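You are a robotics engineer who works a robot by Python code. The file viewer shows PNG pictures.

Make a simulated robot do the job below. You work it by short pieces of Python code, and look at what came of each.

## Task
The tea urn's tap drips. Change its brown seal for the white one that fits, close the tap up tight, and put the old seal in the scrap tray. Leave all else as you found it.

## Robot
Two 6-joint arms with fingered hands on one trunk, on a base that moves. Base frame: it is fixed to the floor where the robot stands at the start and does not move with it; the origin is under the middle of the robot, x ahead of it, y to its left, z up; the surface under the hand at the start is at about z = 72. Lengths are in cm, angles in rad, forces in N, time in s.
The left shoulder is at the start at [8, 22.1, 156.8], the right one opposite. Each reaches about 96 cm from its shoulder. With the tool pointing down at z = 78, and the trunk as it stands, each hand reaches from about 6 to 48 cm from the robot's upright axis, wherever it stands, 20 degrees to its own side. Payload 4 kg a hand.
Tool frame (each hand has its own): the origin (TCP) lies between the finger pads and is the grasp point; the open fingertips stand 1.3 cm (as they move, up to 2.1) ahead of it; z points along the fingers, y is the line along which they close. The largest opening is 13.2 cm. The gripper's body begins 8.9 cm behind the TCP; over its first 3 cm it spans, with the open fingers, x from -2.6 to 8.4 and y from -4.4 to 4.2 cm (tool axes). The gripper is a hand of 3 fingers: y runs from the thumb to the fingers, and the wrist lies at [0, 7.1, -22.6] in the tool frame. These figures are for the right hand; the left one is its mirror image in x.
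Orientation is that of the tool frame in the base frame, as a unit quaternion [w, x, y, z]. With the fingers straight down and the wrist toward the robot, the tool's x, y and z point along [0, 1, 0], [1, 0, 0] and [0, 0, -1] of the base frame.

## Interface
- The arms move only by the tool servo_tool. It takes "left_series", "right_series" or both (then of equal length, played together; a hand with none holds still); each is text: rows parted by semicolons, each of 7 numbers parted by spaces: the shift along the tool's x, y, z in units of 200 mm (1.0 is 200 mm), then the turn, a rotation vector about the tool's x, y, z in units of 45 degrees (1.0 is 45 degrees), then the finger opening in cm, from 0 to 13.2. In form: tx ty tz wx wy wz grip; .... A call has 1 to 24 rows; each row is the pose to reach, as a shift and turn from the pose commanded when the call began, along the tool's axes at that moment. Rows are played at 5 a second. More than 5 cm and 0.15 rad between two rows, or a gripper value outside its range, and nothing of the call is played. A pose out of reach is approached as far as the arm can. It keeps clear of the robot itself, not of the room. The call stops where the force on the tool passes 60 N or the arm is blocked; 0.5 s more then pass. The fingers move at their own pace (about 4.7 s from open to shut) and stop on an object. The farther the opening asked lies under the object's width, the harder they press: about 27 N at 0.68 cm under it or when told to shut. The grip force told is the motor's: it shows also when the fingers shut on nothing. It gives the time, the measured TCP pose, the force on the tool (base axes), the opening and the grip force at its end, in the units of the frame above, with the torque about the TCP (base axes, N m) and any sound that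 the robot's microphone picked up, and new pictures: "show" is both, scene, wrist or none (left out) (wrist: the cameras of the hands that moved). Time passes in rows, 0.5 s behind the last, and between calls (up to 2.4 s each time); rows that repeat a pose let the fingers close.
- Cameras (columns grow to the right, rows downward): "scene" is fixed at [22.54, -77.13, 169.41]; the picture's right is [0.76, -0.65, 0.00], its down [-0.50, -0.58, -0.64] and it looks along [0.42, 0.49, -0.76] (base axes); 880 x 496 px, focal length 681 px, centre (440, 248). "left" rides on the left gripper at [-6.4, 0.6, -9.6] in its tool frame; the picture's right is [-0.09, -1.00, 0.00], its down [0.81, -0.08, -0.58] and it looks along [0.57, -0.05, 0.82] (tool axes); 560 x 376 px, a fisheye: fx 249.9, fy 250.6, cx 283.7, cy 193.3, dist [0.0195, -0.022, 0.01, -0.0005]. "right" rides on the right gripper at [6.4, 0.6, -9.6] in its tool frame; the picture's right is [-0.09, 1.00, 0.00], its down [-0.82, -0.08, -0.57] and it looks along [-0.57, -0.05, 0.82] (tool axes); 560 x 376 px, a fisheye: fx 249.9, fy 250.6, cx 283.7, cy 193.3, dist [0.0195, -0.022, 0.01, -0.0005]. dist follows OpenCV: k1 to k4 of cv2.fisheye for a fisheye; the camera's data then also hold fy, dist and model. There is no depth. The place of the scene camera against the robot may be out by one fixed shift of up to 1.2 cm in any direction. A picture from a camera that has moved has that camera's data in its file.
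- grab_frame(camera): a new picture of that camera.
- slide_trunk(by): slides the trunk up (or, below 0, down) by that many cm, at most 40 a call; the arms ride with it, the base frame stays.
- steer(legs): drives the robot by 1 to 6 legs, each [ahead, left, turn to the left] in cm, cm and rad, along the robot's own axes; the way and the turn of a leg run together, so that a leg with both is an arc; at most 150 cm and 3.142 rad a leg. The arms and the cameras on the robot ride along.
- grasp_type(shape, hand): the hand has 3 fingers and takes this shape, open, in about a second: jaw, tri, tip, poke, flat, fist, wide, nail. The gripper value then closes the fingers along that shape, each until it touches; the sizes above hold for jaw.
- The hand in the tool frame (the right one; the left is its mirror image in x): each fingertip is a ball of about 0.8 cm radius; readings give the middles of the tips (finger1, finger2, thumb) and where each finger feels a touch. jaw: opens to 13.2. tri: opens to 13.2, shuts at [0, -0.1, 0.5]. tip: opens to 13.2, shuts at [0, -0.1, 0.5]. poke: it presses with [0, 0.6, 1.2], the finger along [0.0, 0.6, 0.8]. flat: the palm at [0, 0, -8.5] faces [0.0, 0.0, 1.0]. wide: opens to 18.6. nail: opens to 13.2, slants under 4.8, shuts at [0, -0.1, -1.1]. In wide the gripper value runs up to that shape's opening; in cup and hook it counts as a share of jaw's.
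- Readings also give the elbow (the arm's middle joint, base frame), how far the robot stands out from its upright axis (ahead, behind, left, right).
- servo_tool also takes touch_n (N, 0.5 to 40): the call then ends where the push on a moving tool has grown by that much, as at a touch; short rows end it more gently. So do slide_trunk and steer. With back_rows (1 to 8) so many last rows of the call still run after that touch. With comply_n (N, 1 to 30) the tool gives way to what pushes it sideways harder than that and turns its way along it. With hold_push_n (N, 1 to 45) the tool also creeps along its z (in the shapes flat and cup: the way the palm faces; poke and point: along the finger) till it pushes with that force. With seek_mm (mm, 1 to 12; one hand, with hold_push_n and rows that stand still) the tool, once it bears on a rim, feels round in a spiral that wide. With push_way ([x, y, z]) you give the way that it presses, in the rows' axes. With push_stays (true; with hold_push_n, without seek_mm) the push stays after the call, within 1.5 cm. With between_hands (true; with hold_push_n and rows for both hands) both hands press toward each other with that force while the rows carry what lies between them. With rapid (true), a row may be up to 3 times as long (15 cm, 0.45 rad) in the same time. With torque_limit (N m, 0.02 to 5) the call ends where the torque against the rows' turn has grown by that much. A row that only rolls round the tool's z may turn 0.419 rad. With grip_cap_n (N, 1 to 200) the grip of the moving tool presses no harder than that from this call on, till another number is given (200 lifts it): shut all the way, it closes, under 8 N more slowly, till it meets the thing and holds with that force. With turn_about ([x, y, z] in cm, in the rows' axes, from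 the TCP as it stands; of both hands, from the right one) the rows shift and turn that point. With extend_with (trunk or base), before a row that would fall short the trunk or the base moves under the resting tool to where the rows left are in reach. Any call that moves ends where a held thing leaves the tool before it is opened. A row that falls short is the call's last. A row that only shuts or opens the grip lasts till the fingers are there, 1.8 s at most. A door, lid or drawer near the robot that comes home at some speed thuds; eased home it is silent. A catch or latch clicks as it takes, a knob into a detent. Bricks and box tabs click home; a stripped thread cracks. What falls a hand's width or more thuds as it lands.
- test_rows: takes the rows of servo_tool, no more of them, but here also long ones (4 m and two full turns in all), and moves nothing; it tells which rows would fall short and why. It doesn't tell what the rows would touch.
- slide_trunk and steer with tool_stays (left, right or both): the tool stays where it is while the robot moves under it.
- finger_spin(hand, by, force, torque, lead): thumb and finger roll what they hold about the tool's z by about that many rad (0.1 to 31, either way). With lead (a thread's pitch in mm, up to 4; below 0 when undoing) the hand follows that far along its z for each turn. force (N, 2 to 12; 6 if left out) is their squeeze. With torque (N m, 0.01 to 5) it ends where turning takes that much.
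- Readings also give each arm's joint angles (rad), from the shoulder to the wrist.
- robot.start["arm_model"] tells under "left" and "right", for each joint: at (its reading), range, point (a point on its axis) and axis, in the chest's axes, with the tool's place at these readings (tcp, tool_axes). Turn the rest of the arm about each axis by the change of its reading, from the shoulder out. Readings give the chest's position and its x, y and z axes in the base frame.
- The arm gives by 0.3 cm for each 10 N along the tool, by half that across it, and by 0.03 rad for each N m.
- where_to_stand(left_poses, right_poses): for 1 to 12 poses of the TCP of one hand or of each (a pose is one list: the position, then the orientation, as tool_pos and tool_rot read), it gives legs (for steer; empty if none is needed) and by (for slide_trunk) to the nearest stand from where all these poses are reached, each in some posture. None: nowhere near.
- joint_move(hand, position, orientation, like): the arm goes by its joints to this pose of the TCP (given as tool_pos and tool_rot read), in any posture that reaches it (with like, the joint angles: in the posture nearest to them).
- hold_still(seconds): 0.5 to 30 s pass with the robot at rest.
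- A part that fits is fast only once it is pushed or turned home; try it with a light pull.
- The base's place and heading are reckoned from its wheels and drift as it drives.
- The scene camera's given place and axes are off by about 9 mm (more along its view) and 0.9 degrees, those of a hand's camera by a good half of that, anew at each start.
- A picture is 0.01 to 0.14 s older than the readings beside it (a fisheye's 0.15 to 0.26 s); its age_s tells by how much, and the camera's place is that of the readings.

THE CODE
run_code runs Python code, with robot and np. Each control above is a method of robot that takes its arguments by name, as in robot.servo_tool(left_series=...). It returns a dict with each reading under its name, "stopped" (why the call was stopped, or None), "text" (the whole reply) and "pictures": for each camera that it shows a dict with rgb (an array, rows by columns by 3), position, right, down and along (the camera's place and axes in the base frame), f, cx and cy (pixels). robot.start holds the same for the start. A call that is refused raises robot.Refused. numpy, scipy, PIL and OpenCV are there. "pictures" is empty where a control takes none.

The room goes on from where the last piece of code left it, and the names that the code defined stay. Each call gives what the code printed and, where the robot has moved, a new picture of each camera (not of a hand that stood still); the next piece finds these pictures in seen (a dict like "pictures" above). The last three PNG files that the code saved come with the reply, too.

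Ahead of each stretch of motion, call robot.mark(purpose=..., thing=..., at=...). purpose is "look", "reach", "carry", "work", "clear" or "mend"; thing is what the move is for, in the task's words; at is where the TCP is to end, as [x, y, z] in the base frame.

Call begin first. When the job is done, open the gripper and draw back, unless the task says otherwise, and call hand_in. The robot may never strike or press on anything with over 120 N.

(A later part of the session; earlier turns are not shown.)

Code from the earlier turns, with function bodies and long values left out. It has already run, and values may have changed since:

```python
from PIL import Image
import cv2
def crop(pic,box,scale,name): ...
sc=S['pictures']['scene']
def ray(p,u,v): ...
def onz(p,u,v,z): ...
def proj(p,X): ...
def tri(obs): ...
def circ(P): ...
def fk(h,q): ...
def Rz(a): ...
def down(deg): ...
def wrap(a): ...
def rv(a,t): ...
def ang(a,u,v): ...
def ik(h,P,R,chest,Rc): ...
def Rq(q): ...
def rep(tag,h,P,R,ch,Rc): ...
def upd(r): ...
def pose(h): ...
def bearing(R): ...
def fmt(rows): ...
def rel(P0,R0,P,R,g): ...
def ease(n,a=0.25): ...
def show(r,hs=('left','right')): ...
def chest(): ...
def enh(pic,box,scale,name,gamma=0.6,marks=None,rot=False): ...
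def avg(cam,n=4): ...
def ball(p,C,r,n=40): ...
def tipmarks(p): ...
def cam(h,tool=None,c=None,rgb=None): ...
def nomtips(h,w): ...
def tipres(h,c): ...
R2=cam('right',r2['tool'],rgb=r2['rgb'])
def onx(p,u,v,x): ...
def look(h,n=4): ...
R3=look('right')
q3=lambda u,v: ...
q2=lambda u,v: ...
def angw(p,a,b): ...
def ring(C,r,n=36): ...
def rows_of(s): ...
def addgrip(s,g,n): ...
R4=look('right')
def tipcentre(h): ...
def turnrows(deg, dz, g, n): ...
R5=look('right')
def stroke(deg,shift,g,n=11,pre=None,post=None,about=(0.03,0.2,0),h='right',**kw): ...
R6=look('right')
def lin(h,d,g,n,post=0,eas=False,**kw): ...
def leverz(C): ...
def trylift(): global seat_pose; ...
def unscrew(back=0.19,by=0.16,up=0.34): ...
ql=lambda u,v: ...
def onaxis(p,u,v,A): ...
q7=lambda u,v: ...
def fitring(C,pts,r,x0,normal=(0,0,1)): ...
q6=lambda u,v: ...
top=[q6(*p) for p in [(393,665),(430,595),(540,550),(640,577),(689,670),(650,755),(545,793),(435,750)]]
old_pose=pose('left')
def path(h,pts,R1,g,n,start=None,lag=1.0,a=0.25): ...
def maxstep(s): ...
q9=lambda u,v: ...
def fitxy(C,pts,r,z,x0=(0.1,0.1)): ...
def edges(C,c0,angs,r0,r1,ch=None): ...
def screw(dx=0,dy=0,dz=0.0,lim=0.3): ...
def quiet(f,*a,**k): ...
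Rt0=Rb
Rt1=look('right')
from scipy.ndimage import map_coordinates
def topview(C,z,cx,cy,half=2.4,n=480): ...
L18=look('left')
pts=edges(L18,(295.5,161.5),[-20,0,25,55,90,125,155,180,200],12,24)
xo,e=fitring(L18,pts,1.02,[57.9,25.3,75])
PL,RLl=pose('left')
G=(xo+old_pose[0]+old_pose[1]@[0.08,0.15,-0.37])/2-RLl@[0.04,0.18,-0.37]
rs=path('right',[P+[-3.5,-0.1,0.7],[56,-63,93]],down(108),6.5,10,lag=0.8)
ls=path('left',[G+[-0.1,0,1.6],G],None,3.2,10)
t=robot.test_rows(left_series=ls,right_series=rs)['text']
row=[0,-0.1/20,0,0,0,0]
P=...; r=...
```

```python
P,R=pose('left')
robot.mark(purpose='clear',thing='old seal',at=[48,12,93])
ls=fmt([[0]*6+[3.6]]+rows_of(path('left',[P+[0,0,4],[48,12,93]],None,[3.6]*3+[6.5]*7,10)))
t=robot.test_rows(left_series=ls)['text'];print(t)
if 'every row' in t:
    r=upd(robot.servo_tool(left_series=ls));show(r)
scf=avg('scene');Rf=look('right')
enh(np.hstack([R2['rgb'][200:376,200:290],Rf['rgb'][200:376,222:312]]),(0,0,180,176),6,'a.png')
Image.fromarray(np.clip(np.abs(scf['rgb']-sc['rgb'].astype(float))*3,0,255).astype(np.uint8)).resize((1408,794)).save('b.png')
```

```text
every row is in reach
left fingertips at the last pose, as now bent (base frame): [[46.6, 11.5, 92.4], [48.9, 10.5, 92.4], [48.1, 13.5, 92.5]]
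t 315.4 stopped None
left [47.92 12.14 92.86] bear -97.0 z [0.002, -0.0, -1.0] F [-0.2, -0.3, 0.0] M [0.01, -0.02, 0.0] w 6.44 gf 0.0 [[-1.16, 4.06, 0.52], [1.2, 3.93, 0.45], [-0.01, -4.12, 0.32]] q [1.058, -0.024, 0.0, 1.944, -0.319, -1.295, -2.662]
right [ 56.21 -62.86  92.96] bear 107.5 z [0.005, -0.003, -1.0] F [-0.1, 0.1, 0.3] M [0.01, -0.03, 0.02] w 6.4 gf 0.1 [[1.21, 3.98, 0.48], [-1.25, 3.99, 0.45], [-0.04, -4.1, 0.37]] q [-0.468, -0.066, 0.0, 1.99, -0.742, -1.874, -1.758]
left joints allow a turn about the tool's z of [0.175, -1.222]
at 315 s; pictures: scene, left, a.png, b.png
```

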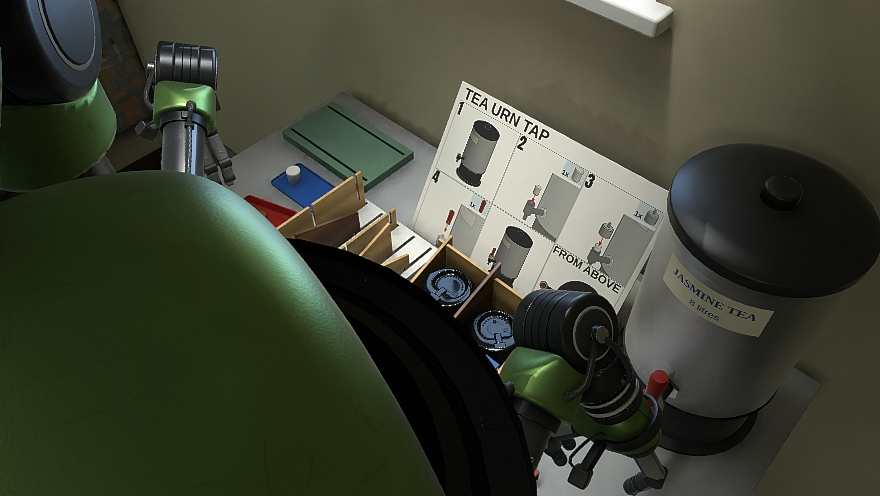

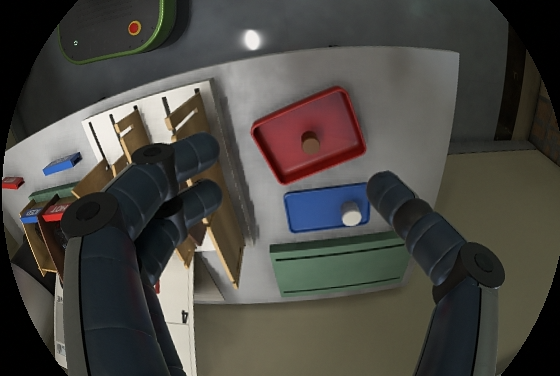

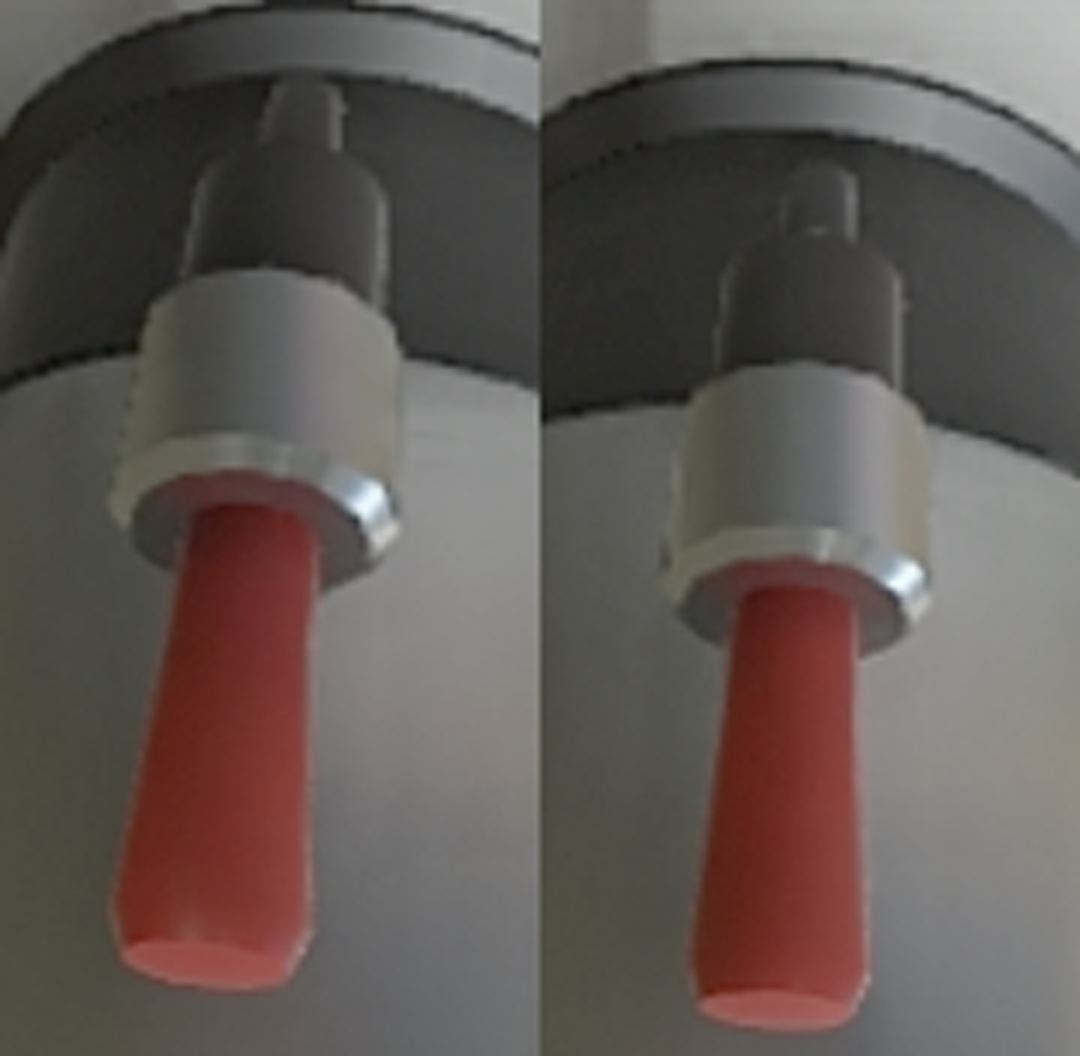

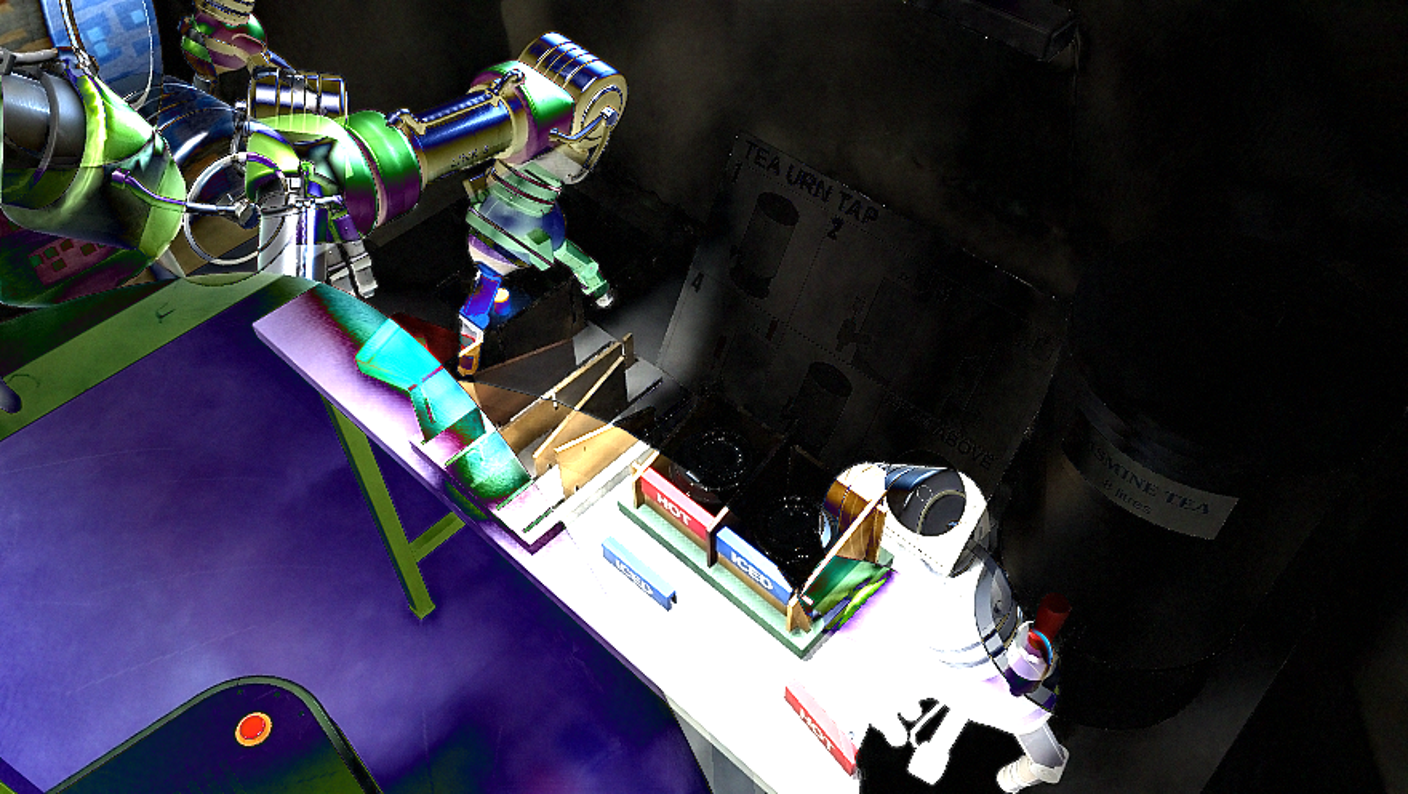

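Request:
hand_in()

```text
Handed in.
```

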